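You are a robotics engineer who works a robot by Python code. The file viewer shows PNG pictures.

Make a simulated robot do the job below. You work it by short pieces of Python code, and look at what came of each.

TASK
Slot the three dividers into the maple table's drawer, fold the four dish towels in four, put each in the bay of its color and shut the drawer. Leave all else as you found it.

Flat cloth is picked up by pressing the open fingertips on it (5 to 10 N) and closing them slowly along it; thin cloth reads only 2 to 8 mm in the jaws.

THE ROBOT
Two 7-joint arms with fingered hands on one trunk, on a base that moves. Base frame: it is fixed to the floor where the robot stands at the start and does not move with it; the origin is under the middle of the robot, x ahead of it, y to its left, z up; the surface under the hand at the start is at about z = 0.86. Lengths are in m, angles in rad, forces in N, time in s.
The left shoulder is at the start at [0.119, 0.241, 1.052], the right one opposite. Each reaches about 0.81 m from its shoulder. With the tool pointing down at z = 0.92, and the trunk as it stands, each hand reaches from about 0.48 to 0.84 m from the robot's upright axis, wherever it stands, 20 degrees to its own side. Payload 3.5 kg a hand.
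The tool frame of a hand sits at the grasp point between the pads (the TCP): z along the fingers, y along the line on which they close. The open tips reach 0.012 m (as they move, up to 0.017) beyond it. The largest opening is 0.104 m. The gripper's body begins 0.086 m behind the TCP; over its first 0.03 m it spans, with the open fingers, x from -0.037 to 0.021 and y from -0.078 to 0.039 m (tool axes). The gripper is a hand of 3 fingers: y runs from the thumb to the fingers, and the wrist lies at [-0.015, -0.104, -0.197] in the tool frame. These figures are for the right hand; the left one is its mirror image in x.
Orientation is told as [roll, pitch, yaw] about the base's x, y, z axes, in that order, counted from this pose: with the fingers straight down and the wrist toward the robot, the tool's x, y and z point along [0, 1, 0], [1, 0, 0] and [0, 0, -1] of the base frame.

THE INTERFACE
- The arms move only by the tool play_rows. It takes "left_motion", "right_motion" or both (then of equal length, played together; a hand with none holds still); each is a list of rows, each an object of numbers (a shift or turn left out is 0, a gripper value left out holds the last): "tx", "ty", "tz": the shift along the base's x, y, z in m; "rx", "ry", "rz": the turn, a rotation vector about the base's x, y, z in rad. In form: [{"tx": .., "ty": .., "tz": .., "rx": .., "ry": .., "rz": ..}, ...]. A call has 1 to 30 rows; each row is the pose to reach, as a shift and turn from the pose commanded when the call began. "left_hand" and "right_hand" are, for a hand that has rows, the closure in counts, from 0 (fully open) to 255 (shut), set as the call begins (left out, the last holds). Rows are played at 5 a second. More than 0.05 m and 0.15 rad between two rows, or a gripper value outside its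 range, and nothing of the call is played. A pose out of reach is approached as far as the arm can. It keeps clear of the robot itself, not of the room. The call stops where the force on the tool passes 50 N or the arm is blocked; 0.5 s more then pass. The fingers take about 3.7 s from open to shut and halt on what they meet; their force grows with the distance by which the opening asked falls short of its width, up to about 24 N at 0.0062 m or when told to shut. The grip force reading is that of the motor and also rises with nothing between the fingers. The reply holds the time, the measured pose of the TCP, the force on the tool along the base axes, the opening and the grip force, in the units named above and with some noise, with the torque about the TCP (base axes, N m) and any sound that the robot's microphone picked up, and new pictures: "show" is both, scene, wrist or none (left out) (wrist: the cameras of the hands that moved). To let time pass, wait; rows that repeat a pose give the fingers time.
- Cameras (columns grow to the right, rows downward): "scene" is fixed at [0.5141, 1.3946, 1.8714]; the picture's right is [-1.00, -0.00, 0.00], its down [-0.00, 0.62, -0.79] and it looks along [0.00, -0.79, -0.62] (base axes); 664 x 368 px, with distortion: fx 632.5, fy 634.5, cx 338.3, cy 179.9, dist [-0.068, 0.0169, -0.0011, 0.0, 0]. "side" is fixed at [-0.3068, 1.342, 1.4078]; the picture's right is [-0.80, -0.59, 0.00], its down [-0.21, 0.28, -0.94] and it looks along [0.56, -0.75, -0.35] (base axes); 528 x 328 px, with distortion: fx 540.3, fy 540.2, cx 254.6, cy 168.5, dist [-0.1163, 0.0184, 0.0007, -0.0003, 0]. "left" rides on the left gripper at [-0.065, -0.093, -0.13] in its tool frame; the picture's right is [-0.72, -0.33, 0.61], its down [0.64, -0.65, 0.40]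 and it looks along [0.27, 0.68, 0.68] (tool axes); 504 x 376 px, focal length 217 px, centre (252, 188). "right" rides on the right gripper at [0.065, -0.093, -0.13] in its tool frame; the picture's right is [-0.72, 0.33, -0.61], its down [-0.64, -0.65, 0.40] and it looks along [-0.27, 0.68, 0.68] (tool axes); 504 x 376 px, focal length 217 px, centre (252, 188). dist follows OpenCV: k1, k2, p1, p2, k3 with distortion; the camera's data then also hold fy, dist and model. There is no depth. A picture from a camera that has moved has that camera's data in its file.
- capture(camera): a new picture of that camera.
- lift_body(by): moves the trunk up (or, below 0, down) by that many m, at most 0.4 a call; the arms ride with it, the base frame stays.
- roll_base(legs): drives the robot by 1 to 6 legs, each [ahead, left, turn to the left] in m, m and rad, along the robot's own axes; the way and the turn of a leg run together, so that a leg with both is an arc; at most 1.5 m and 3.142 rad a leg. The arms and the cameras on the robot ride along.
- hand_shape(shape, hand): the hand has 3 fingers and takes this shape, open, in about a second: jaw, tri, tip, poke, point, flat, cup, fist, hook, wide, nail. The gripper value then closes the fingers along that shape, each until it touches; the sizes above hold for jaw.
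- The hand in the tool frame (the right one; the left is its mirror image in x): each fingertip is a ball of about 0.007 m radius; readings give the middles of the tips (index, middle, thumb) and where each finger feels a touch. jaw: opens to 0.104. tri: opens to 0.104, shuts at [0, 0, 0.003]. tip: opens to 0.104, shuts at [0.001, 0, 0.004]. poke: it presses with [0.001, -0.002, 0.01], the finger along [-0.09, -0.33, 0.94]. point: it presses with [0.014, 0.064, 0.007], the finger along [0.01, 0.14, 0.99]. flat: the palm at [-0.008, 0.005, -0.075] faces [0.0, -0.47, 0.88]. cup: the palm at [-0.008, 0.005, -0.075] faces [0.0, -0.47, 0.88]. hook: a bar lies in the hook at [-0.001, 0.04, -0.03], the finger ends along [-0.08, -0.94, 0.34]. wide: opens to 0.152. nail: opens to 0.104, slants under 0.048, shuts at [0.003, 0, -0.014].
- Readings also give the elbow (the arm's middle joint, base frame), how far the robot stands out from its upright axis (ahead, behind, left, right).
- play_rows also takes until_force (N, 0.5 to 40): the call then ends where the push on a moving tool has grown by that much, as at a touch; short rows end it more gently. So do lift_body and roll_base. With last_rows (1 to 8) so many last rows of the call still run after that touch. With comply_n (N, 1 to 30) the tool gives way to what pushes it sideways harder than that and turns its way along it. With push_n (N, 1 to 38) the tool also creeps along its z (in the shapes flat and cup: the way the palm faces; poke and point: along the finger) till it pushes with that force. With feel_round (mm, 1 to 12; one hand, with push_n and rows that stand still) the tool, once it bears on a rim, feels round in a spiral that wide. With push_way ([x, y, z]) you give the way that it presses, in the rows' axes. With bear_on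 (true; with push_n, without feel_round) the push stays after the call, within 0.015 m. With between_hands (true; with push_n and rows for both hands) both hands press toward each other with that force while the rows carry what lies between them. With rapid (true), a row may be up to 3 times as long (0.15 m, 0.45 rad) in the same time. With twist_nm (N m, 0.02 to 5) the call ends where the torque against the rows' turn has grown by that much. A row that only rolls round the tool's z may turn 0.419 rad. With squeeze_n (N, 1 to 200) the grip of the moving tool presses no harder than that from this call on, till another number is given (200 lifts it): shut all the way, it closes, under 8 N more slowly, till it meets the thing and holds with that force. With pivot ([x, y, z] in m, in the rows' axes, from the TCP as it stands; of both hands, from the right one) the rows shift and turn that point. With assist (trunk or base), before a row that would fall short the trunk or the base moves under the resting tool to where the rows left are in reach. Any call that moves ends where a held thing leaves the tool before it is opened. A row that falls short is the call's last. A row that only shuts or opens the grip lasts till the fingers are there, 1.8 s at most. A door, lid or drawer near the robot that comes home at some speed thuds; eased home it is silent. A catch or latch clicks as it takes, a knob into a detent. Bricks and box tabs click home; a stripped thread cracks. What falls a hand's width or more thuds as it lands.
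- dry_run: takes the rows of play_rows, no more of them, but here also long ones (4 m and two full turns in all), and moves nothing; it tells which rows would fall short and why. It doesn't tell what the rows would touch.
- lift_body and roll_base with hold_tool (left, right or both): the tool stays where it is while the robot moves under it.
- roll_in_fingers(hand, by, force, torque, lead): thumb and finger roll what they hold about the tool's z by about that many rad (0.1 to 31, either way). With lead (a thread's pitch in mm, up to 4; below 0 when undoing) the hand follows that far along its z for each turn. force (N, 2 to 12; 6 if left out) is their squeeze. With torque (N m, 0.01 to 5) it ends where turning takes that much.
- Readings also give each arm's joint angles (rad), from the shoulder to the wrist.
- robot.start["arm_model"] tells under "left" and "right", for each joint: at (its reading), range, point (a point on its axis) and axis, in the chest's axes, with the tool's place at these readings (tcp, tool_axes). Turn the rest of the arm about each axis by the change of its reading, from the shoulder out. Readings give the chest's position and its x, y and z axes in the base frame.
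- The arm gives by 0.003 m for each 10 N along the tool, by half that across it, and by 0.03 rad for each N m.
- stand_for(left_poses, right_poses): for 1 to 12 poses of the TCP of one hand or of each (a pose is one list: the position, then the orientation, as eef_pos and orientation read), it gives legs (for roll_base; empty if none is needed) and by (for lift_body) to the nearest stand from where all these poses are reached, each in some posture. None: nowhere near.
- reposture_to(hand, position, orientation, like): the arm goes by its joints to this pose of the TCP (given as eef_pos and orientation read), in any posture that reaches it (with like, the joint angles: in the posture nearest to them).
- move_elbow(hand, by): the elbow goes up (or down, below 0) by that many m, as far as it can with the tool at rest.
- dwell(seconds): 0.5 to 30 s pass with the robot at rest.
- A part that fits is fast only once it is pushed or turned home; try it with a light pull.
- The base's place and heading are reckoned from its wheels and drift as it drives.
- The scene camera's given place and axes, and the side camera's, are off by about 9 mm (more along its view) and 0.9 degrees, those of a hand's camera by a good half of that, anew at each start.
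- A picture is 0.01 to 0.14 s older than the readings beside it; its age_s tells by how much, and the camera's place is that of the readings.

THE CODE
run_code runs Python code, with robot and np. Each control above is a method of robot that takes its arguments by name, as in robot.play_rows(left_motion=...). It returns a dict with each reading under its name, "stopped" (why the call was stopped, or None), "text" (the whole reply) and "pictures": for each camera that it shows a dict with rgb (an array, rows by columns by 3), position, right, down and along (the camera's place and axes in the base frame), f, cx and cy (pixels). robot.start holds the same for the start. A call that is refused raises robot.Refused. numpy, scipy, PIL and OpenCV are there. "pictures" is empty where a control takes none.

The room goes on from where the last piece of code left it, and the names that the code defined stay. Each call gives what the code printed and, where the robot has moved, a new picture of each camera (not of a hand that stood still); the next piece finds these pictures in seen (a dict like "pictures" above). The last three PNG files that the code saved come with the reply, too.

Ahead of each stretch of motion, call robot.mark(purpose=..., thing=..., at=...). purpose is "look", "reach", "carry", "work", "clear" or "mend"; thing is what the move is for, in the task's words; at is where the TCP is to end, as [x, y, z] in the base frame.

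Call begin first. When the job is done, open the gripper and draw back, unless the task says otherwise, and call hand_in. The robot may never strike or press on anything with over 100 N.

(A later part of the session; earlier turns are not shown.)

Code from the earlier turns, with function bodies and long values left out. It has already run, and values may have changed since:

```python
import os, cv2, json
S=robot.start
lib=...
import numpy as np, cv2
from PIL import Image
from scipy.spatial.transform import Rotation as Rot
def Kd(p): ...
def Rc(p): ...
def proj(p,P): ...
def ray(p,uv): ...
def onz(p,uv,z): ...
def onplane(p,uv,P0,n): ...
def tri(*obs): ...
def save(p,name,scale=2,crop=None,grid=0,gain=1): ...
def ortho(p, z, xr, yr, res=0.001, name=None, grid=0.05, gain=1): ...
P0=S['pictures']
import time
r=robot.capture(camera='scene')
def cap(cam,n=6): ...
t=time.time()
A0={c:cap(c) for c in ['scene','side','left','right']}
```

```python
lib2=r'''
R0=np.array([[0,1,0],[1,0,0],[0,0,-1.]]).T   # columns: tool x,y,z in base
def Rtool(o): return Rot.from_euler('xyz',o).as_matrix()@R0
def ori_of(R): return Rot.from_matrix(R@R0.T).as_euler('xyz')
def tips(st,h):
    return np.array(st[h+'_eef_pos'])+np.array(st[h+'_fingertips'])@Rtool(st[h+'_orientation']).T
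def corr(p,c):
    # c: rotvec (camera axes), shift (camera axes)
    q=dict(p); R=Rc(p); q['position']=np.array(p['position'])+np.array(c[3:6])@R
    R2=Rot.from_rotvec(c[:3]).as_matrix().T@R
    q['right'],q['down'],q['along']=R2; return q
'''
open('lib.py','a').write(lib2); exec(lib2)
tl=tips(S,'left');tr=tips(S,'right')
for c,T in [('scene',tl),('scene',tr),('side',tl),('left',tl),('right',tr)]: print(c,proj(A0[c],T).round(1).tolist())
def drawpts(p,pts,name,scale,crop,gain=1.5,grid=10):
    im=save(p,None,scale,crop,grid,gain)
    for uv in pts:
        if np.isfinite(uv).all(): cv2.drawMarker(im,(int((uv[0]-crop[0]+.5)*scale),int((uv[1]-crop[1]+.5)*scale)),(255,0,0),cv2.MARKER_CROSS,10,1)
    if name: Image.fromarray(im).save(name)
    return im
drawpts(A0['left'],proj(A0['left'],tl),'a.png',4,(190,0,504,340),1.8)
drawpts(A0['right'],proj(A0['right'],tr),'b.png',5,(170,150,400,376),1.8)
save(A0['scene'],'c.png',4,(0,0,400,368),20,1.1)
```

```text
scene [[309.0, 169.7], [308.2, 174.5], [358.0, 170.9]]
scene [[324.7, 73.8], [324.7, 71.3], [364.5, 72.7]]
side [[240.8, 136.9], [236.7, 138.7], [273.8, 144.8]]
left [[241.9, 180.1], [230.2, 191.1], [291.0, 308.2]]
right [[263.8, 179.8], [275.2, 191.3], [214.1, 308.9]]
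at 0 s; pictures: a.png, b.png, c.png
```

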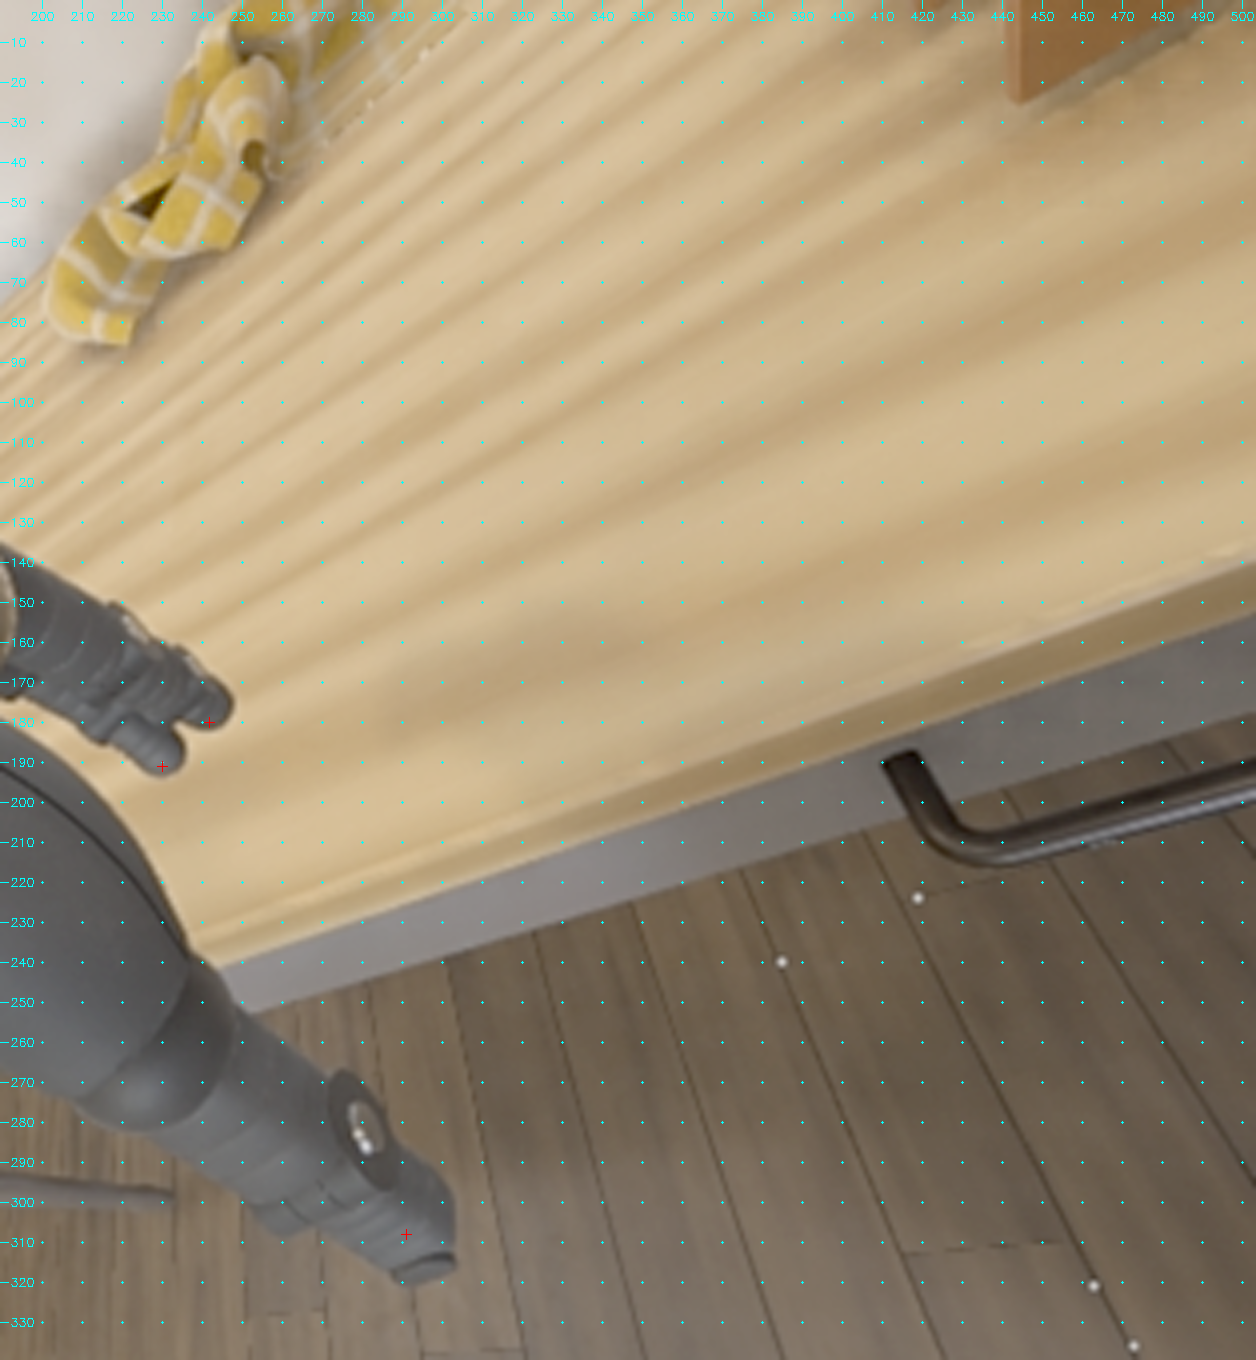

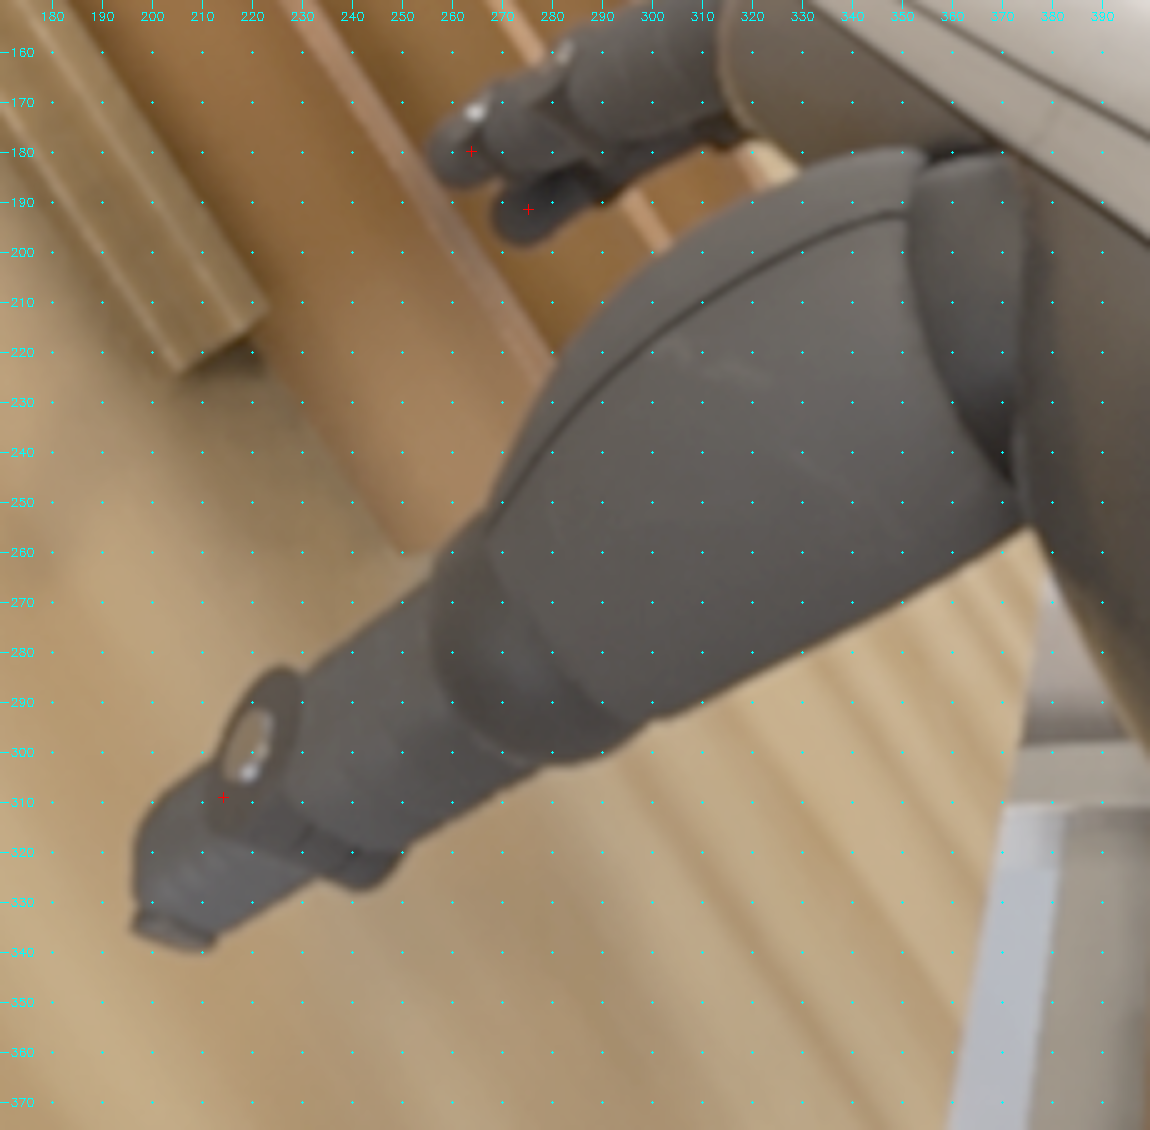

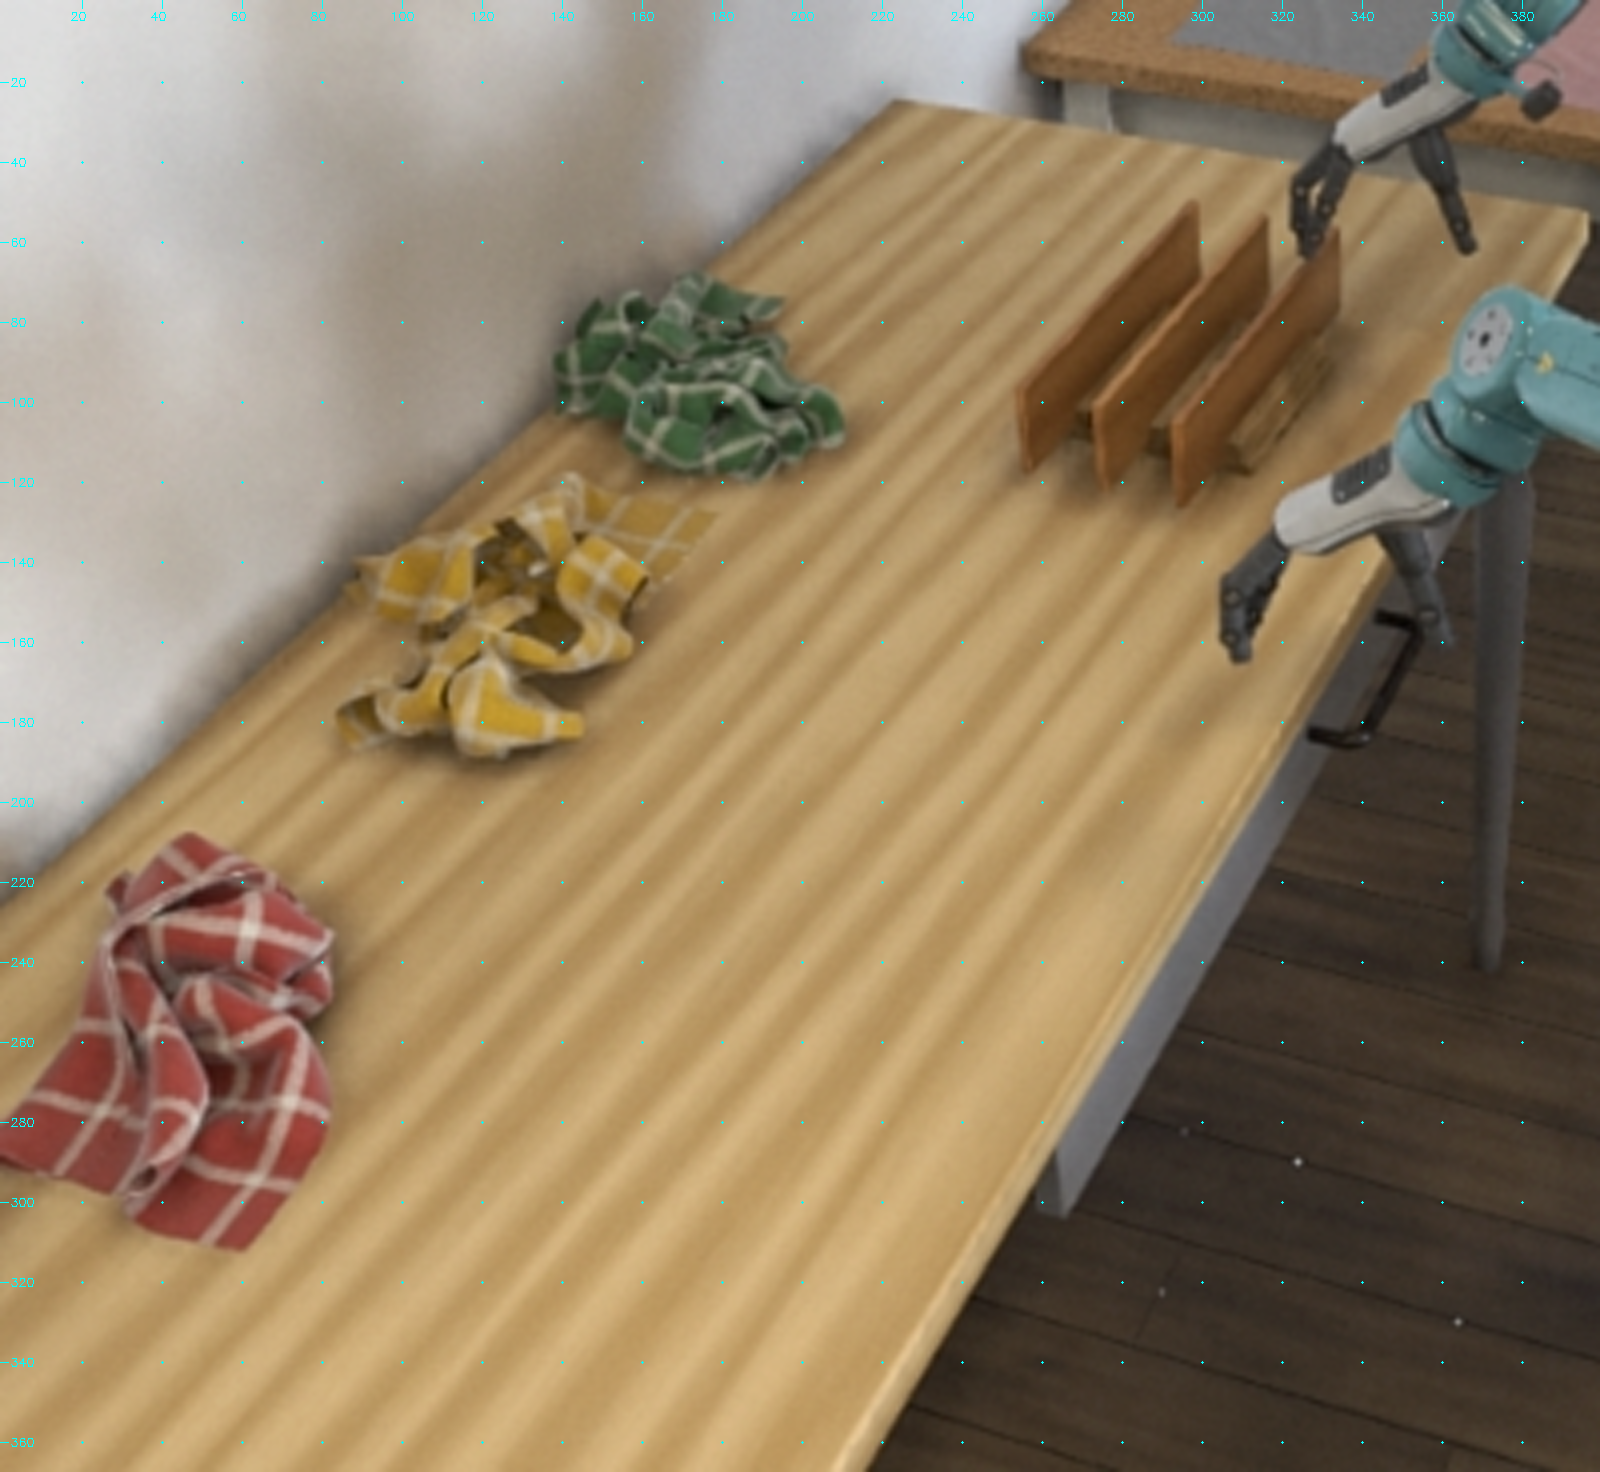

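```python
from scipy.optimize import least_squares
cams=['scene','side','left','right']
known=[('scene',A0['scene'],tl[2],(360,158.5)),('scene',A0['scene'],tl[1],(309.5,162.3)),('scene',A0['scene'],tr[2],(366,60.3)),('scene',A0['scene'],tr[0],(326.3,61.3)),
('side',A0['side'],tl[2],(274,146)),('side',A0['side'],tl[1],(236.3,139.8)),('side',A0['side'],tl[0],(240.2,137.8)),
('left',A0['left'],tl[0],(241.5,175.5)),('left',A0['left'],tl[1],(229.5,187)),('left',A0['left'],tl[2],(293,308)),
('right',A0['right'],tr[0],(261.8,180.3)),('right',A0['right'],tr[1],(274,192.2)),('right',A0['right'],tr[2],(207.5,326))]
known=[k for k in known if not (k[0] in('left','right') and k[3][1]>300)]
pts={'d1tl':{'scene':(293.7,104.5),'right':(127.5,1.5)},
'd1bl':{'scene':(295.3,126),'right':(114,58.5),'left':(444.5,25),},
'd2tl':{'scene':(274,100.5),'right':(177,14)},
'd3tl':{'scene':(254.5,96.5),'right':(212,22.5),'side':(255.5,113.5)},
'd3bl':{'scene':(256.3,117.5),'side':(255.8,133.5)},
'd2bl':{'scene':(275.8,122),'side':(265,137.5)},
'd1br':{'scene':(334.7,77.5),'right':(250,260.8),'side':(343.5,129)},
'rackl':{'scene':(311.5,118),'right':(127.5,116),'side':(295,143.5)},
'hl':{'scene':(327,183),'left':(414.5,189),'side':(275.5,188)},
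'hr':{'scene':(344,153.5),'side':(310.5,178.5)},
'dfbl':{'scene':(265.5,303.5),'side':(155,236.3)},
'ycor':{'scene':(145,183.5),'left':(247,61.5),'side':(144.5,142.5)},
}
names=list(pts)
X0=np.array([tri(*[(A0[c],uv) for c,uv in pts[n].items()])[0] for n in names])
sig={'scene':(0.011,0.006),'side':(0.011,0.006),'left':(0.006,0.003),'right':(0.006,0.003)}
def res(x):
    C={c:x[6*i:6*i+6] for i,c in enumerate(cams)}; X=x[24:].reshape(-1,3); r=[]
    for c in cams: r+=list(C[c][:3]/sig[c][0])+list(C[c][3:]/sig[c][1])
    for c,p,P,uv in known: r+=list((proj(corr(p,C[c]),P)-uv)/0.7)
    for n,P in zip(names,X):
        for c,uv in pts[n].items(): r+=list((proj(corr(A0[c],C[c]),P)-uv)/0.7)
    g=dict(zip(names,X))
    for a,b in [('d1tl','d2tl'),('d2tl','d3tl'),('d1bl','d2bl'),('d2bl','d3bl'),('d1bl','d1br'),('hl','hr')]: r.append((g[a][2]-g[b][2])/0.0005)
    return np.array(r)
sol=least_squares(res,np.r_[np.zeros(24),X0.ravel()],loss='soft_l1')
CC={c:sol.x[6*i:6*i+6] for i,c in enumerate(cams)}
print(CC); G=dict(zip(names,sol.x[24:].reshape(-1,3)))
for n in names: print(n,G[n],{c:(proj(corr(A0[c],CC[c]),G[n])-uv).round(1).tolist() for c,uv in pts[n].items()})
for c,p,P,uv in known: print(c,(proj(corr(p,CC[c]),P)-uv).round(1))
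sc=corr(A0['scene'],CC['scene'])
zt=G['rackl'][2]
for uv in [(396,52.7),(223.5,24.5),(208,365),(262,283),(0,226)]: print(onz(sc,uv,zt))
```

```text
{'scene': array([-0.0183, -0.0048,  0.0081,  0.0024,  0.0019, -0.0035]), 'side': array([ 0.0028,  0.0041, -0.0015, -0.0044,  0.0007,  0.0032]), 'left': array([-0.0287,  0.0014, -0.0023,  0.0003, -0.0017, -0.0001]), 'right': array([-0.001 ,  0.0011,  0.0087,  0.0017, -0.0011,  0.0055])}
d1tl [ 0.6417 -0.0556  0.9449] {'scene': [0.4, 0.2], 'right': [0.2, -0.1]}
d1bl [ 0.6435 -0.0535  0.8721] {'scene': [-0.5, 1.4], 'right': [-0.1, 0.1], 'left': [0.1, -0.1]}
d2tl [ 0.6979 -0.0775  0.945 ] {'scene': [0.0, 0.0], 'right': [0.0, -0.0]}
d3tl [ 0.7539 -0.0991  0.945 ] {'scene': [0.0, 0.0], 'right': [-0.2, 0.2], 'side': [-0.3, -0.7]}
d3bl [ 0.7555 -0.1044  0.872 ] {'scene': [0.2, 0.0], 'side': [-0.2, -0.6]}
d2bl [ 0.6987 -0.0805  0.8721] {'scene': [-0.1, 0.1], 'side': [0.1, -0.1]}
d1br [ 0.5346 -0.3322  0.8721] {'scene': [-0.2, -1.3], 'right': [-0.2, 0.0], 'side': [0.0, 0.0]}
rackl [ 0.5976 -0.113   0.8608] {'scene': [0.6, 0.7], 'right': [0.3, -0.4], 'side': [0.6, 0.3]}
hl [0.5531 0.0704 0.7739] {'scene': [0.4, -0.0], 'left': [0.0, -0.1], 'side': [-0.4, 0.1]}
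hr [ 0.5069 -0.0628  0.7739] {'scene': [0.0, -0.1], 'side': [-0.1, 0.1]}
dfbl [0.6932 0.4448 0.7208] {'scene': [-0.0, 0.1], 'side': [0.1, -0.1]}
ycor [1.0354 0.1066 0.8368] {'scene': [-0.9, -9.1], 'left': [-0.2, 1.5], 'side': [10.5, 0.4]}
scene [-0.1 -0.2]
scene [ 0.7 -0. ]
scene [-0.2 -0.2]
scene [-0.3  0.2]
side [-0.6 -0. ]
side [-0.1  0.1]
side [0.  0.3]
left [-0.2  0.2]
left [ 0.1 -0.4]
right [0.2 0.2]
right [-0.2 -0. ]
[ 0.3299 -0.5044  0.8608]
[ 0.9416 -0.7313  0.8608]
[0.7665 0.7081 0.8608]
[0.6834 0.5049 0.8608]
[1.3262 0.3283 0.8608]
at 0 s; pictures: none, as the robot has not moved
```

```python
pts.pop('ycor'); names=list(pts)
X0=np.array([G[n] for n in names])
sol=least_squares(res,np.r_[np.zeros(24),X0.ravel()],loss='soft_l1')
CC={c:sol.x[6*i:6*i+6] for i,c in enumerate(cams)}
print(CC); G=dict(zip(names,sol.x[24:].reshape(-1,3)))
for n in names: print(n,G[n],{c:(proj(corr(A0[c],CC[c]),G[n])-uv).round(1).tolist() for c,uv in pts[n].items()})
for c,p,P,uv in known: print(c,(proj(corr(p,CC[c]),P)-uv).round(1))
B0={c:corr(A0[c],CC[c]) for c in cams}
zt=0.86
E=[onz(B0['scene'],uv,zt) for uv in [(396,52.7),(223.5,24.5),(208,365),(262,283),(0,226)]]
print(np.array(E))
d=E[2]-E[0]; print('heading',np.degrees(np.arctan2(-d[0],d[1])))
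d=E[4]-E[1]; print('heading',np.degrees(np.arctan2(-d[0],d[1])))
d=E[1]-E[0]; print('heading',np.degrees(np.arctan2(d[1],d[0])),np.linalg.norm(d))
d=G['d1bl']-G['d1br']; print('div heading',np.degrees(np.arctan2(-d[0],d[1])),np.linalg.norm(d))
for c in cams: ortho(B0[c],0.86,(0.25,1.4),(-0.8,0.9),0.002,None,0.1)
ims=[ortho(B0[c],0.86,(0.25,1.4),(-0.8,0.9),0.0022,None,0.1,1.2) for c in cams]
Image.fromarray(np.vstack([np.hstack(ims[:2]),np.hstack(ims[2:])])).save('a.png')
```

```text
{'scene': array([-0.0173, -0.0026,  0.0008, -0.0001,  0.0034, -0.0013]), 'side': array([ 0.0031,  0.0021, -0.0005, -0.0017,  0.0011,  0.0014]), 'left': array([-0.0032,  0.0011,  0.0023,  0.0003,  0.0036, -0.0002]), 'right': array([-0.0013,  0.0018,  0.0053,  0.0017, -0.0011,  0.0081])}
d1tl [ 0.6421 -0.0569  0.9432] {'scene': [0.3, 0.2], 'right': [0.1, -0.1]}
d1bl [ 0.6417 -0.0566  0.8728] {'scene': [-0.0, 0.3], 'right': [0.0, 0.1], 'left': [-0.0, 0.0]}
d2tl [ 0.6982 -0.0786  0.9432] {'scene': [-0.0, -0.1], 'right': [-0.0, -0.0]}
d3tl [ 0.7544 -0.0999  0.9432] {'scene': [-0.1, -0.2], 'right': [-0.2, 0.2], 'side': [-0.1, -0.1]}
d3bl [ 0.7544 -0.101   0.8727] {'scene': [0.2, -0.0], 'side': [-0.2, -0.4]}
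d2bl [ 0.6978 -0.0779  0.8728] {'scene': [-0.0, 0.0], 'side': [0.1, 0.1]}
d1br [ 0.5352 -0.3321  0.8727] {'scene': [-0.3, -1.4], 'right': [-0.2, 0.0], 'side': [0.0, -0.2]}
rackl [ 0.5979 -0.1146  0.86  ] {'scene': [0.4, 0.5], 'right': [0.3, -0.4], 'side': [0.9, 0.4]}
hl [0.5532 0.0703 0.7746] {'scene': [-0.2, -0.2], 'left': [0.1, 0.2], 'side': [-0.2, -0.1]}
hr [ 0.5062 -0.0618  0.7746] {'scene': [-0.1, 0.1], 'side': [0.1, 0.1]}
dfbl [0.6894 0.4487 0.7242] {'scene': [-0.1, 0.3], 'side': [0.2, -0.2]}
scene [-0.3 -0. ]
scene [ 0.4 -0.2]
scene [0.1 0. ]
scene [-0.1  0.1]
side [-0.6  0. ]
side [-0.1  0.2]
side [0.1 0.4]
left [-0.2  0.2]
left [ 0.1 -0.2]
right [0.2 0. ]
right [-0.1  0. ]
[[ 0.3304 -0.5097  0.86  ]
 [ 0.9419 -0.7266  0.86  ]
 [ 0.7631  0.7088  0.86  ]
 [ 0.6809  0.5053  0.86  ]
 [ 1.3194  0.3355  0.86  ]]
heading -19.549577189521163
heading -19.566693234314563
heading -19.52632201524204 0.6488394322264783
div heading -21.12885109999224 0.2953247867155678
at 0 s; pictures: a.png
```

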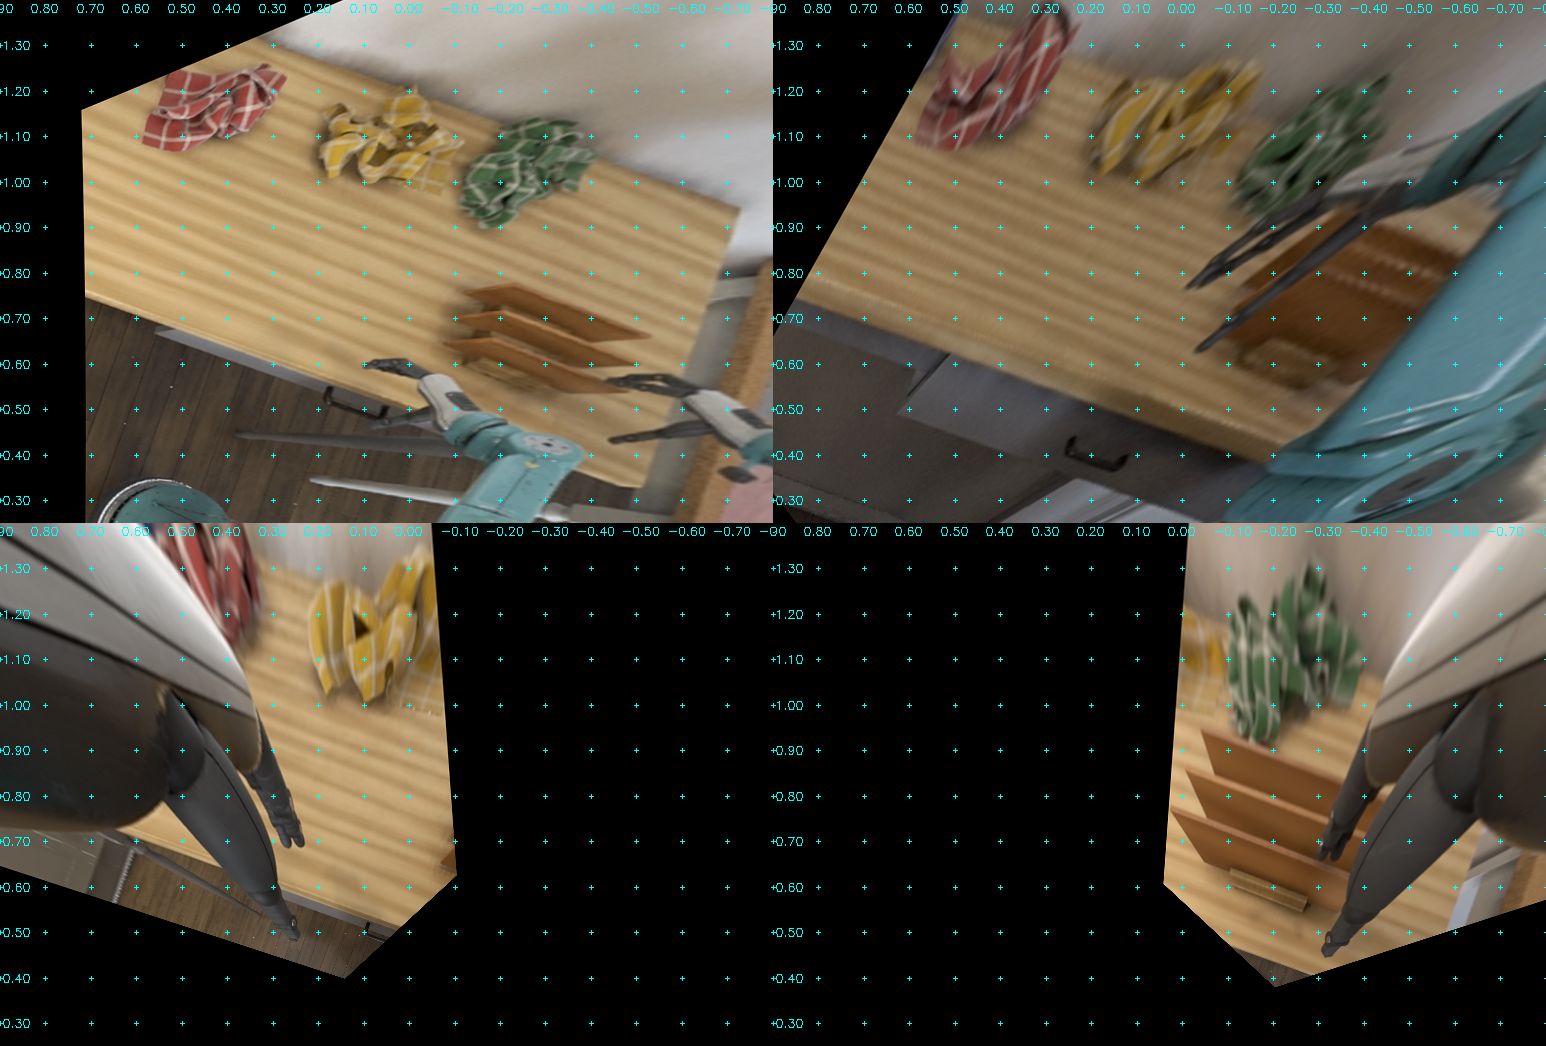

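```python
lib3=r'''
TH=np.radians(-19.55)
def Rz(a): return Rot.from_euler('z',a).as_matrix()
def Ry(a): return Rot.from_euler('y',a).as_matrix()
def Rx(a): return Rot.from_euler('x',a).as_matrix()
TF={'R':Rz(TH),'o':Rz(TH)@np.array([0.482,0.181,0]),'th':TH}
TF0=dict(TF)
def t2b(P,F=None):
    F=F or TF; return np.asarray(P,float)@F['R'].T+F['o']
def b2t(P,F=None):
    F=F or TF; return (np.asarray(P,float)-F['o'])@F['R']
def camT(p,c):
    q=corr(p,CC[c]); F=TF0 if c in('scene','side') else TF
    q['position']=b2t(q['position'],F)
    for k in('right','down','along'): q[k]=q[k]@F['R']
    q['name']=c
    return q
AM=robot.start['arm_model']
def fk(h,q,full=False):
    m=AM[h]; R=np.eye(3); t=np.zeros(3); pts=[]; axs=[]
    for i in range(7):
        a=np.array(m['axis'][i]); a=a/np.linalg.norm(a); p=np.array(m['point'][i])
        pts.append(R@p+t); axs.append(R@a)
        Ri=Rot.from_rotvec(a*(q[i]-m['at'][i])).as_matrix()
        t=t+R@(p-Ri@p); R=R@Ri
    P=R@np.array(m['tcp'])+t; Rt=R@np.array(m['tool_axes']).T
    return (P,Rt,np.array(pts),np.array(axs)) if full else (P,Rt)
'''
open('lib.py','a').write(lib3); exec(lib3)
T0={c:camT(A0[c],c) for c in cams}
for n in names: print(n,b2t(G[n]))
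print('scene',T0['scene']['position'],'side',T0['side']['position'])
for h in ['left','right']:
    P,Rt,pp,ax=fk(h,S[h+'_joint angles'],True); print(h,P,np.linalg.norm(np.diff(pp,axis=0),axis=1),np.linalg.norm(pp[3]-pp[1]),np.linalg.norm(pp[5]-pp[3]))
    print((pp-P)@Rt)
# robot outline
def outline(c):
    pts=[]
    for z in [0.72,0.83]:
        for rad in [0.1,0.15,0.2]:
            pts+=[[rad*np.cos(a),rad*np.sin(a),z] for a in np.linspace(-1.2,1.2,9)]
    return proj(B0[c],np.array(pts))
drawpts(B0['scene'],outline('scene'),'a.png',4,(400,60,620,368),1.8,20)
drawpts(B0['side'],outline('side'),'b.png',5,(330,60,528,328),1.8,20)
# handle bar
for uv in [(340,184.3),(347,170),(353.5,157.5)]: print(onz(T0['scene'],uv,0.7746))
for uv in [(440,212),(470,204.5),(500,196.5)]: print(onz(T0['left'],uv,0.7746))
for uv in [(286,191.2),(300,187.3),(314,183.3)]: print(onz(T0['side'],uv,0.7746))
```

```text
d1tl [ 0.1421 -0.0198  0.9432]
d1bl [ 0.1416 -0.0196  0.8728]
d2tl [ 0.2023 -0.0214  0.9432]
d3tl [ 0.2623 -0.0227  0.9432]
d3bl [ 0.2627 -0.0238  0.8727]
d2bl [ 0.2016 -0.0209  0.8728]
d1br [ 0.1335 -0.3148  0.8727]
rackl [ 0.1198 -0.0889  0.86  ]
hl [0.0157 0.0703 0.7746]
hr [ 0.0157 -0.0699  0.7746]
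dfbl [0.0175 0.4726 0.7242]
scene [-0.4652  1.3082  1.8695] side [-1.2185  0.9818  1.4063]
left [0.4384 0.2051 0.0278] [0.067  0.0905 0.2131 0.0936 0.1893 0.055 ] 0.3030006768694857 0.2798979958147786
[[-0.0316 -0.4097 -0.0892]
 [ 0.0354 -0.4097 -0.0892]
 [ 0.1007 -0.3728 -0.1399]
 [ 0.2381 -0.2619 -0.2592]
 [ 0.1728 -0.1957 -0.249 ]
 [ 0.0151 -0.1044 -0.1972]
 [ 0.0152 -0.0713 -0.1533]]
right [ 0.4102 -0.2683  0.0224] [0.067  0.0905 0.213  0.0936 0.1892 0.055 ] 0.30298320094271036 0.27981629778147304
[[ 0.0949 -0.381  -0.0871]
 [ 0.0279 -0.3811 -0.0868]
 [-0.0384 -0.3671 -0.1469]
 [-0.1857 -0.3067 -0.2884]
 [-0.1391 -0.2276 -0.2699]
 [-0.0151 -0.1045 -0.1972]
 [-0.0151 -0.0713 -0.1533]]
[-0.0203  0.0642  0.7746]
[-0.0177 -0.001   0.7746]
[-0.0164 -0.0615  0.7746]
[-0.0208  0.06    0.7746]
[-0.0215  0.033   0.7746]
[-0.0217  0.0085  0.7746]
[-0.024   0.0592  0.7746]
[-0.0234  0.0047  0.7746]
[-0.0221 -0.0524  0.7746]
at 0 s; pictures: a.png, b.png
```

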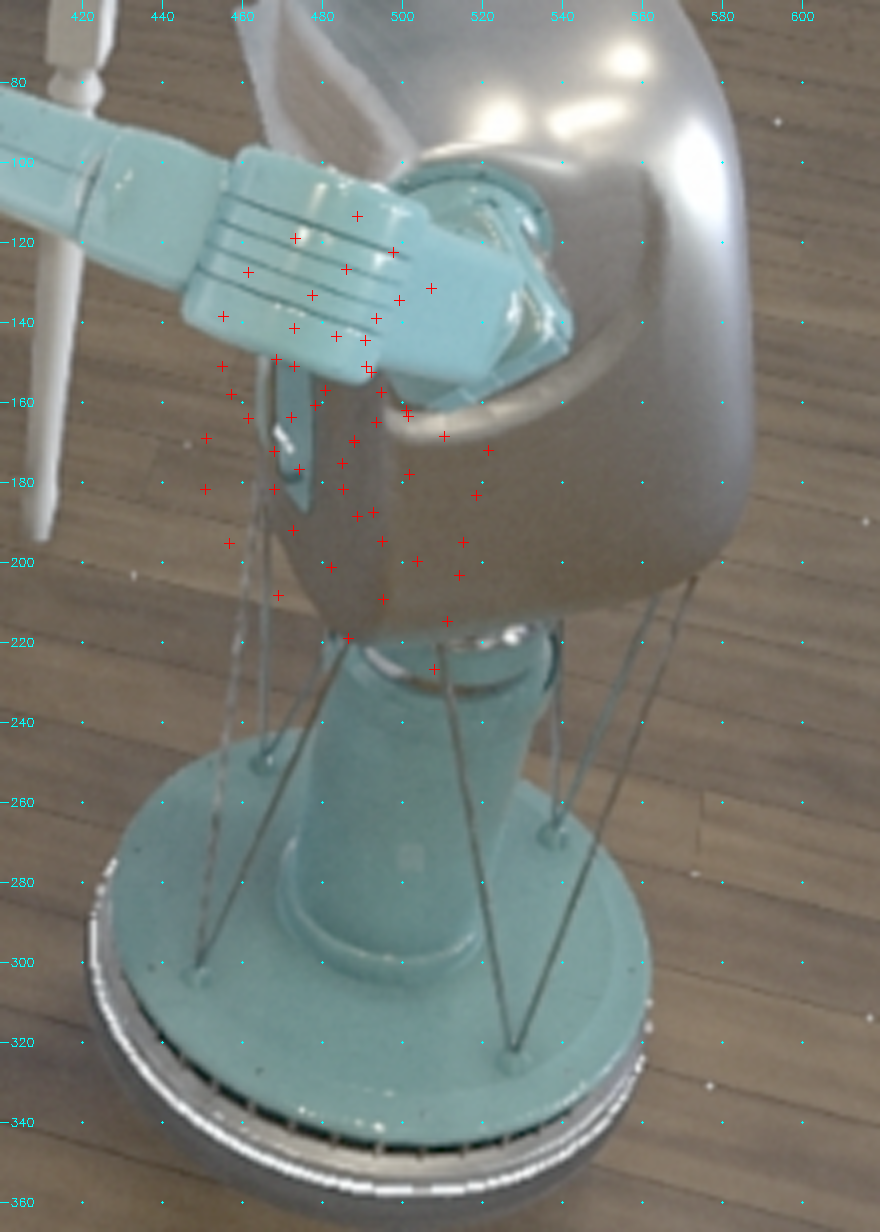

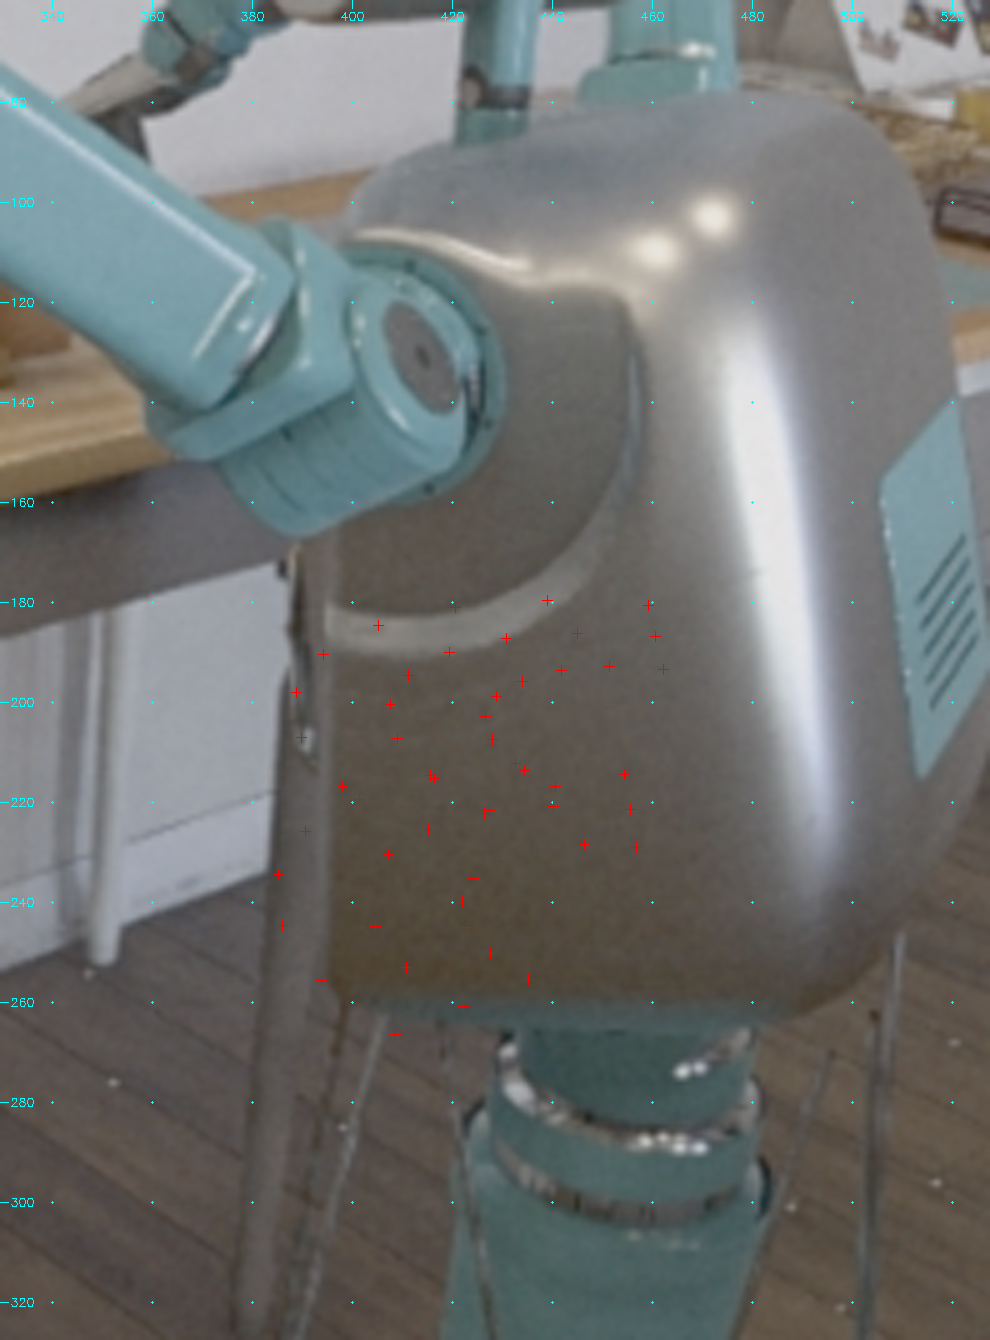

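```python
lib4=r'''
from scipy.spatial.transform import Slerp
from scipy.interpolate import PchipInterpolator
def RT(yaw=0,pitch=0,roll=0):
    # degrees; pitch>0: fingers point forward (along the hand's own heading)
    return Rz(np.radians(yaw))@Ry(-np.radians(pitch))@Rx(np.radians(roll))@R0
ST={}
def upd(r):
    for k,v in r.items():
        if k not in('pictures','text'): ST[k]=v
    ST['last']=r
    return r
def pose(h):
    return b2t(ST[h+'_eef_pos']), TF['R'].T@Rtool(ST[h+'_orientation'])
def ypr(R):
    e=Rot.from_matrix(R@R0.T).as_euler('ZYX',degrees=True); return np.array([e[0],-e[1],e[2]])
def basepose():
    x,y,a=ST['robot x, y, heading']; P=b2t([x,y,0]); return np.array([P[0],P[1],np.degrees(a-TF['th'])])
def show(r=None,hs=('left','right')):
    r=r or ST['last']
    print('t=%.1f stopped=%s'%(ST['time'],r.get('stopped')),'base',basepose().round(3),'chest z',ST['chest position'][2])
    for h in hs:
        P,R=pose(h); print(' ',h,P.round(4),ypr(R).round(1),'F',(np.array(ST[h+'_force'])@TF['R']).round(1),'w',ST[h+'_grip_width'],'gf',ST[h+'_grasp_force'],'elb',b2t(ST[h+'_elbow']).round(2),'q',np.round(ST[h+'_joint angles'],2).tolist())
    std=('time','left_','right_','trunk','robot x','stands','chest')
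    for l in r.get('text','').split('\n'):
        if l and (not l.startswith(std) or 'touch' in l): print('  |',l[:400])
def dense(start,wps,N=400):
    Ps=[start[0]];Rs=[start[1]]
    for w in wps:
        Ps.append(np.array(w[0],float) if w[0] is not None else Ps[-1]); Rs.append(w[1] if len(w)>1 and w[1] is not None else Rs[-1])
    return np.array(Ps),Rot.from_matrix(np.array(Rs))
def plan(paths,step=0.04,astep=0.12,ease=True,n=None,starts=None,lin=False):
    # paths: hand -> list of (P,R) in table frame; same number of waypoints => in step
    D={h:dense((starts or {}).get(h) or pose(h),w) for h,w in paths.items()}
    def seg(h):
        Ps,Rs=D[h]; return np.maximum(np.maximum(np.linalg.norm(np.diff(Ps,axis=0),axis=1)/step,(Rs[1:]*Rs[:-1].inv()).magnitude()/astep),1e-3)
    L={h:seg(h) for h in D}
    if len({len(v) for v in L.values()})==1:
        m=np.max(list(L.values()),0); L={h:m for h in L}
    tot=max(v.sum() for v in L.values())
    n0=n or max(1,int(np.ceil(tot+(1.0 if ease and tot>1.5 else 0))))
    for nn in range(n0,200):
        w=np.ones(nn)
        if ease and nn>=3: w[0]=.55;w[-1]=.45
        s=np.cumsum(w)/w.sum(); out={}; ok=True
        for h,(Ps,Rs) in D.items():
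            k=np.r_[0,np.cumsum(L[h])]/L[h].sum(); k[-1]=1; s=np.clip(s,0,1)
            P=np.array([np.interp(s,k,Ps[:,i]) for i in range(3)]).T if lin else PchipInterpolator(k,Ps)(s)
            R=Slerp(k,Rs)(s)
            PP=np.vstack([Ps[:1],P]); RR=Rot.concatenate([Rs[:1],R])
            if np.linalg.norm(np.diff(PP,axis=0),axis=1).max()>max(0.049,step*1.2) or (RR[1:]*RR[:-1].inv()).magnitude().max()>max(0.147,astep*1.2): ok=False
            out[h]=(P,R.as_matrix())
        if ok: return out
def torows(P,R,P0_,R0_):
    rows=[]
    for p,r in zip(P,R):
        d=TF['R']@(p-P0_); rv=TF['R']@Rot.from_matrix(r@R0_.T).as_rotvec()
        rows.append(dict(zip(('tx','ty','tz','rx','ry','rz'),map(float,np.r_[d,rv]))))
    return rows
def go(left=None,right=None,lh=None,rh=None,step=0.04,astep=0.12,ease=True,n=None,hold=0,dry=False,lin=False,quiet=False,**kw):
    paths={h:w for h,w in(('left',left),('right',right)) if w is not None}
    out=plan(paths,step,astep,ease,n,lin=lin)
    if hold: out={h:(np.vstack([P]+[P[-1:]]*hold),np.vstack([R]+[R[-1:]]*hold)) for h,(P,R) in out.items()}
    N=len(next(iter(out.values()))[0])
    if dry:
        idx=np.unique(np.linspace(0,N-1,min(N,30)).round().astype(int))
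        r=robot.dry_run(**{h+'_motion':torows(P[idx],R[idx],*pose(h)) for h,(P,R) in out.items()}); print(N,'rows:',r['text']); return r
    nch=int(np.ceil(N/30)); b=np.linspace(0,N,nch+1).round().astype(int)
    for i in range(nch):
        a={h+'_motion':torows(P[b[i]:b[i+1]],R[b[i]:b[i+1]],*pose(h)) for h,(P,R) in out.items()}
        if lh is not None: a['left_hand']=int(lh)
        if rh is not None: a['right_hand']=int(rh)
        r=upd(robot.play_rows(**a,**kw))
        if r['stopped']: break
    if not quiet or r['stopped']: show(r,tuple(paths))
    return r
def rel(left=None,right=None,lh=None,rh=None,quiet=False,**kw):
    # lists of shifts in the table frame, from the commanded pose
    a={}
    for h,L in(('left',left),('right',right)):
        if L is not None: a[h+'_motion']=[dict(zip(('tx','ty','tz','rx','ry','rz'),map(float,np.r_[TF['R']@np.array(d[:3],float),TF['R']@np.array(d[3:] if len(d)>3 else [0,0,0],float)]))) for d in L]
    if lh is not None: a['left_hand']=int(lh)
    if rh is not None: a['right_hand']=int(rh)
    r=upd(robot.play_rows(**a,**kw))
    if not quiet or r['stopped']: show(r,tuple(h[:-7] for h in a if h.endswith('motion')))
    return r
def line(d,n,hold=0): return [np.array(d,float)*(i+1)/n for i in range(n)]+[np.array(d,float)]*hold
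def mark(purpose,thing,at): robot.mark(purpose=purpose,thing=thing,at=[float(x) for x in t2b(at)])
def leg_to(U,V,hd,frm=None):
    b=basepose() if frm is None else np.array(frm,float); a=np.radians(b[2]); dth=np.radians(hd)-a
    d=Rz(-a)[:2,:2]@(np.array([U,V])-b[:2])
    return d,dth
def cnt(w): return int(np.clip(round(255*(1-w/0.104)),0,255))
def look(*cs,n=4): return {c:camT(cap(c,n),c) for c in cs}
def cap(cam,n=6):
    ims=[]
    for i in range(n):
        r=robot.capture(camera=cam); p=r['pictures'][cam]; ims.append(p['rgb'].astype(float))
    p=dict(p); p['rgb']=np.clip(np.mean(ims,0),0,255).astype(np.uint8); return p
def virt(P,R,bp):
    # a table pose as seen from a stand bp, moved to the present stand (for dry runs)
    b=basepose(); M=Rz(np.radians(b[2]-bp[2]))
    return (M@(np.array(P,float)-[bp[0],bp[1],0])+[b[0],b[1],0], M@R)
'''
open('lib.py','a').write(lib4); exec(lib4)
upd(S); show()
for bp in [(-0.82,-0.15,0),(-0.85,-0.15,0)]:
    go(left=[virt(P,RT(0,50),bp) for P in [(-0.08,0,0.83),(-0.021,0,0.775),(-0.37,0,0.775)]],dry=True)
bp=(-0.57,-0.15,0)
for U in (0.138,0.198,0.258):
  for pit in (0,20):
    print(U,pit); go(right=[virt(P,RT(0,pit),bp) for P in [(U,-0.167,0.99),(U,-0.167,0.925)]],dry=True)
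for V in (-0.225,0,0.225):
    print(V); go(right=[virt((0,-0.167,1.0),RT(30),bp)]+[virt(P,RT(90),bp) for P in [(-0.16,V,0.95),(-0.16,V,0.79)]],dry=True)
```

```text
t=0.0 stopped=None base [-0.482 -0.183 19.55 ] chest z 1.0571
  left [-0.0523  0.1898  0.9625] [19.7  0.1  0. ] F [0. 0. 0.] w 0.1037 gf 0.1 elb [-0.38  0.33  1.22] q [-0.35, 2.34, 0.85, 2.16, 1.46, -1.04, 1.31]
  right [ 0.0789 -0.2662  0.965 ] [19.6 -0.  -0.1] F [0. 0. 0.] w 0.1035 gf 0.1 elb [-0.15 -0.54  1.25] q [0.05, 2.33, 0.37, 2.26, -1.58, 0.8, -1.99]
34 rows: left hand would fall short: row 11, 12, 13, 14, 15, 16, 17, 18, 19, 20, 21, 22, 23, 24, 25, 26, 27, 28, 29, 30 (row 11: joint 1, 2 at its end (1 is at the shoulder); short by 0.007 m and 0.017 rad; another posture of the arm reaches the last pose; with assist the robot looks for a place from which the rows are in reach)
left fingertips at the last pose, as now bent (base frame): [[0.489, 0.143, 0.817], [0.49, 0.16, 0.818], [0.413, 0.149, 0.729]]
34 rows: left hand would fall short: row 11, 12, 13, 14, 15, 16, 17, 18, 19, 20, 21, 22, 23, 24, 25, 26, 27, 28, 29, 30 (row 11: joint 1, 2 at its end (1 is at the shoulder); short by 0.021 m and 0.07 rad; another posture of the arm reaches the last pose; with assist the robot looks for a place from which the rows are in reach)
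left fingertips at the last pose, as now bent (base frame): [[0.519, 0.143, 0.817], [0.52, 0.16, 0.818], [0.443, 0.149, 0.729]]
0.138 0
15 rows: right hand would fall short: row 5, 6, 7, 8, 9, 10, 11, 12, 13, 14, 15 (row 5: joint 2 at its end (1 is at the shoulder); short by 0.015 m and 0.0 rad; another posture of the arm reaches the last pose; with assist the robot looks for a place from which the rows are in reach)
right fingertips at the last pose, as now bent (base frame): [[0.765, -0.012, 0.922], [0.766, -0.029, 0.921], [0.648, -0.018, 0.923]]
0.138 20
15 rows: right hand would fall short: row 6, 7, 8, 9, 10, 11, 12, 13, 14, 15 (row 6: joint 2 at its end (1 is at the shoulder); short by 0.032 m and 0.035 rad; another posture of the arm reaches the last pose; with assist the robot looks for a place from which the rows are in reach)
right fingertips at the last pose, as now bent (base frame): [[0.763, -0.012, 0.942], [0.764, -0.029, 0.941], [0.652, -0.018, 0.903]]
0.198 0
17 rows: right hand would fall short: row 5, 6, 7, 8, 9, 10, 11, 12, 13, 14, 15, 16, 17 (row 5: joint 2 at its end (1 is at the shoulder); short by 0.01 m and 0.0 rad; the last pose is in reach with the trunk moved by -0.05 m; with assist the robot looks for a place from which the rows are in reach)
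right fingertips at the last pose, as now bent (base frame): [[0.825, -0.012, 0.922], [0.826, -0.029, 0.921], [0.708, -0.018, 0.923]]
0.198 20
17 rows: right hand would fall short: row 6, 7, 8, 9, 10, 11, 12, 13, 14, 15, 16, 17 (row 6: joint 2 at its end (1 is at the shoulder); short by 0.029 m and 0.017 rad; another posture of the arm reaches the last pose; with assist the robot looks for a place from which the rows are in reach)
right fingertips at the last pose, as now bent (base frame): [[0.823, -0.012, 0.942], [0.824, -0.029, 0.941], [0.712, -0.018, 0.903]]
0.258 0
19 rows: right hand would fall short: row 5, 6, 7, 8, 9, 10, 11, 12, 13, 14, 15, 16, 17, 18, 19 (row 5: joint 2 at its end (1 is at the shoulder); short by 0.006 m and 0.0 rad; no clear posture reaches the last pose from here; it does with the base 0.1 m ahead and 0.0 to the left and the trunk moved by -0.15; with assist the robot looks for a place from which the rows are in reach)
right fingertips at the last pose, as now bent (base frame): [[0.885, -0.012, 0.922], [0.886, -0.029, 0.921], [0.768, -0.018, 0.923]]
0.258 20
19 rows: right hand would fall short: row 6, 7, 8, 9, 10, 11, 12, 13, 14, 15, 16, 17, 18, 19 (row 6: joint 2 at its end (1 is at the shoulder); short by 0.027 m and 0.017 rad; another posture of the arm reaches the last pose; with assist the robot looks for a place from which the rows are in reach)
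right fingertips at the last pose, as now bent (base frame): [[0.883, -0.012, 0.942], [0.884, -0.029, 0.941], [0.772, -0.018, 0.903]]
-0.225
25 rows: right hand would fall short: row 6, 7, 8, 9, 10, 11, 12, 17, 18, 19, 20, 21, 22, 23, 24, 25 (row 6: joint 2 at its end (1 is at the shoulder); short by 0.024 m and 0.052 rad; another posture of the arm reaches the last pose; with assist the robot looks for a place from which the rows are in reach)
right fingertips at the last pose, as now bent (base frame): [[0.403, -0.018, 0.787], [0.42, -0.017, 0.786], [0.409, -0.135, 0.788]]
0
22 rows: right hand would fall short: row 6, 7, 8, 9, 10, 11, 12, 13, 14, 15, 16, 17, 18, 19, 20, 21, 22 (row 6: joint 2 at its end (1 is at the shoulder); short by 0.019 m and 0.052 rad; another posture of the arm reaches the last pose; with assist the robot looks for a place from which the rows are in reach)
right fingertips at the last pose, as now bent (base frame): [[0.403, 0.207, 0.787], [0.42, 0.208, 0.786], [0.409, 0.09, 0.788]]
0.225
25 rows: right hand would fall short: row 7, 8, 9, 10, 11, 12, 13, 14, 15, 16, 17, 18, 19, 20, 21, 22, 23, 24, 25 (row 7: joint 2 at its end (1 is at the shoulder); short by 0.024 m and 0.052 rad; no clear posture reaches the last pose from here; it does with the base 0.0 m ahead and 0.1 to the left; with assist the robot looks for a place from which the rows are in reach)
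right fingertips at the last pose, as now bent (base frame): [[0.403, 0.432, 0.787], [0.42, 0.433, 0.786], [0.409, 0.315, 0.788]]
at 0 s; pictures: scene, side
```

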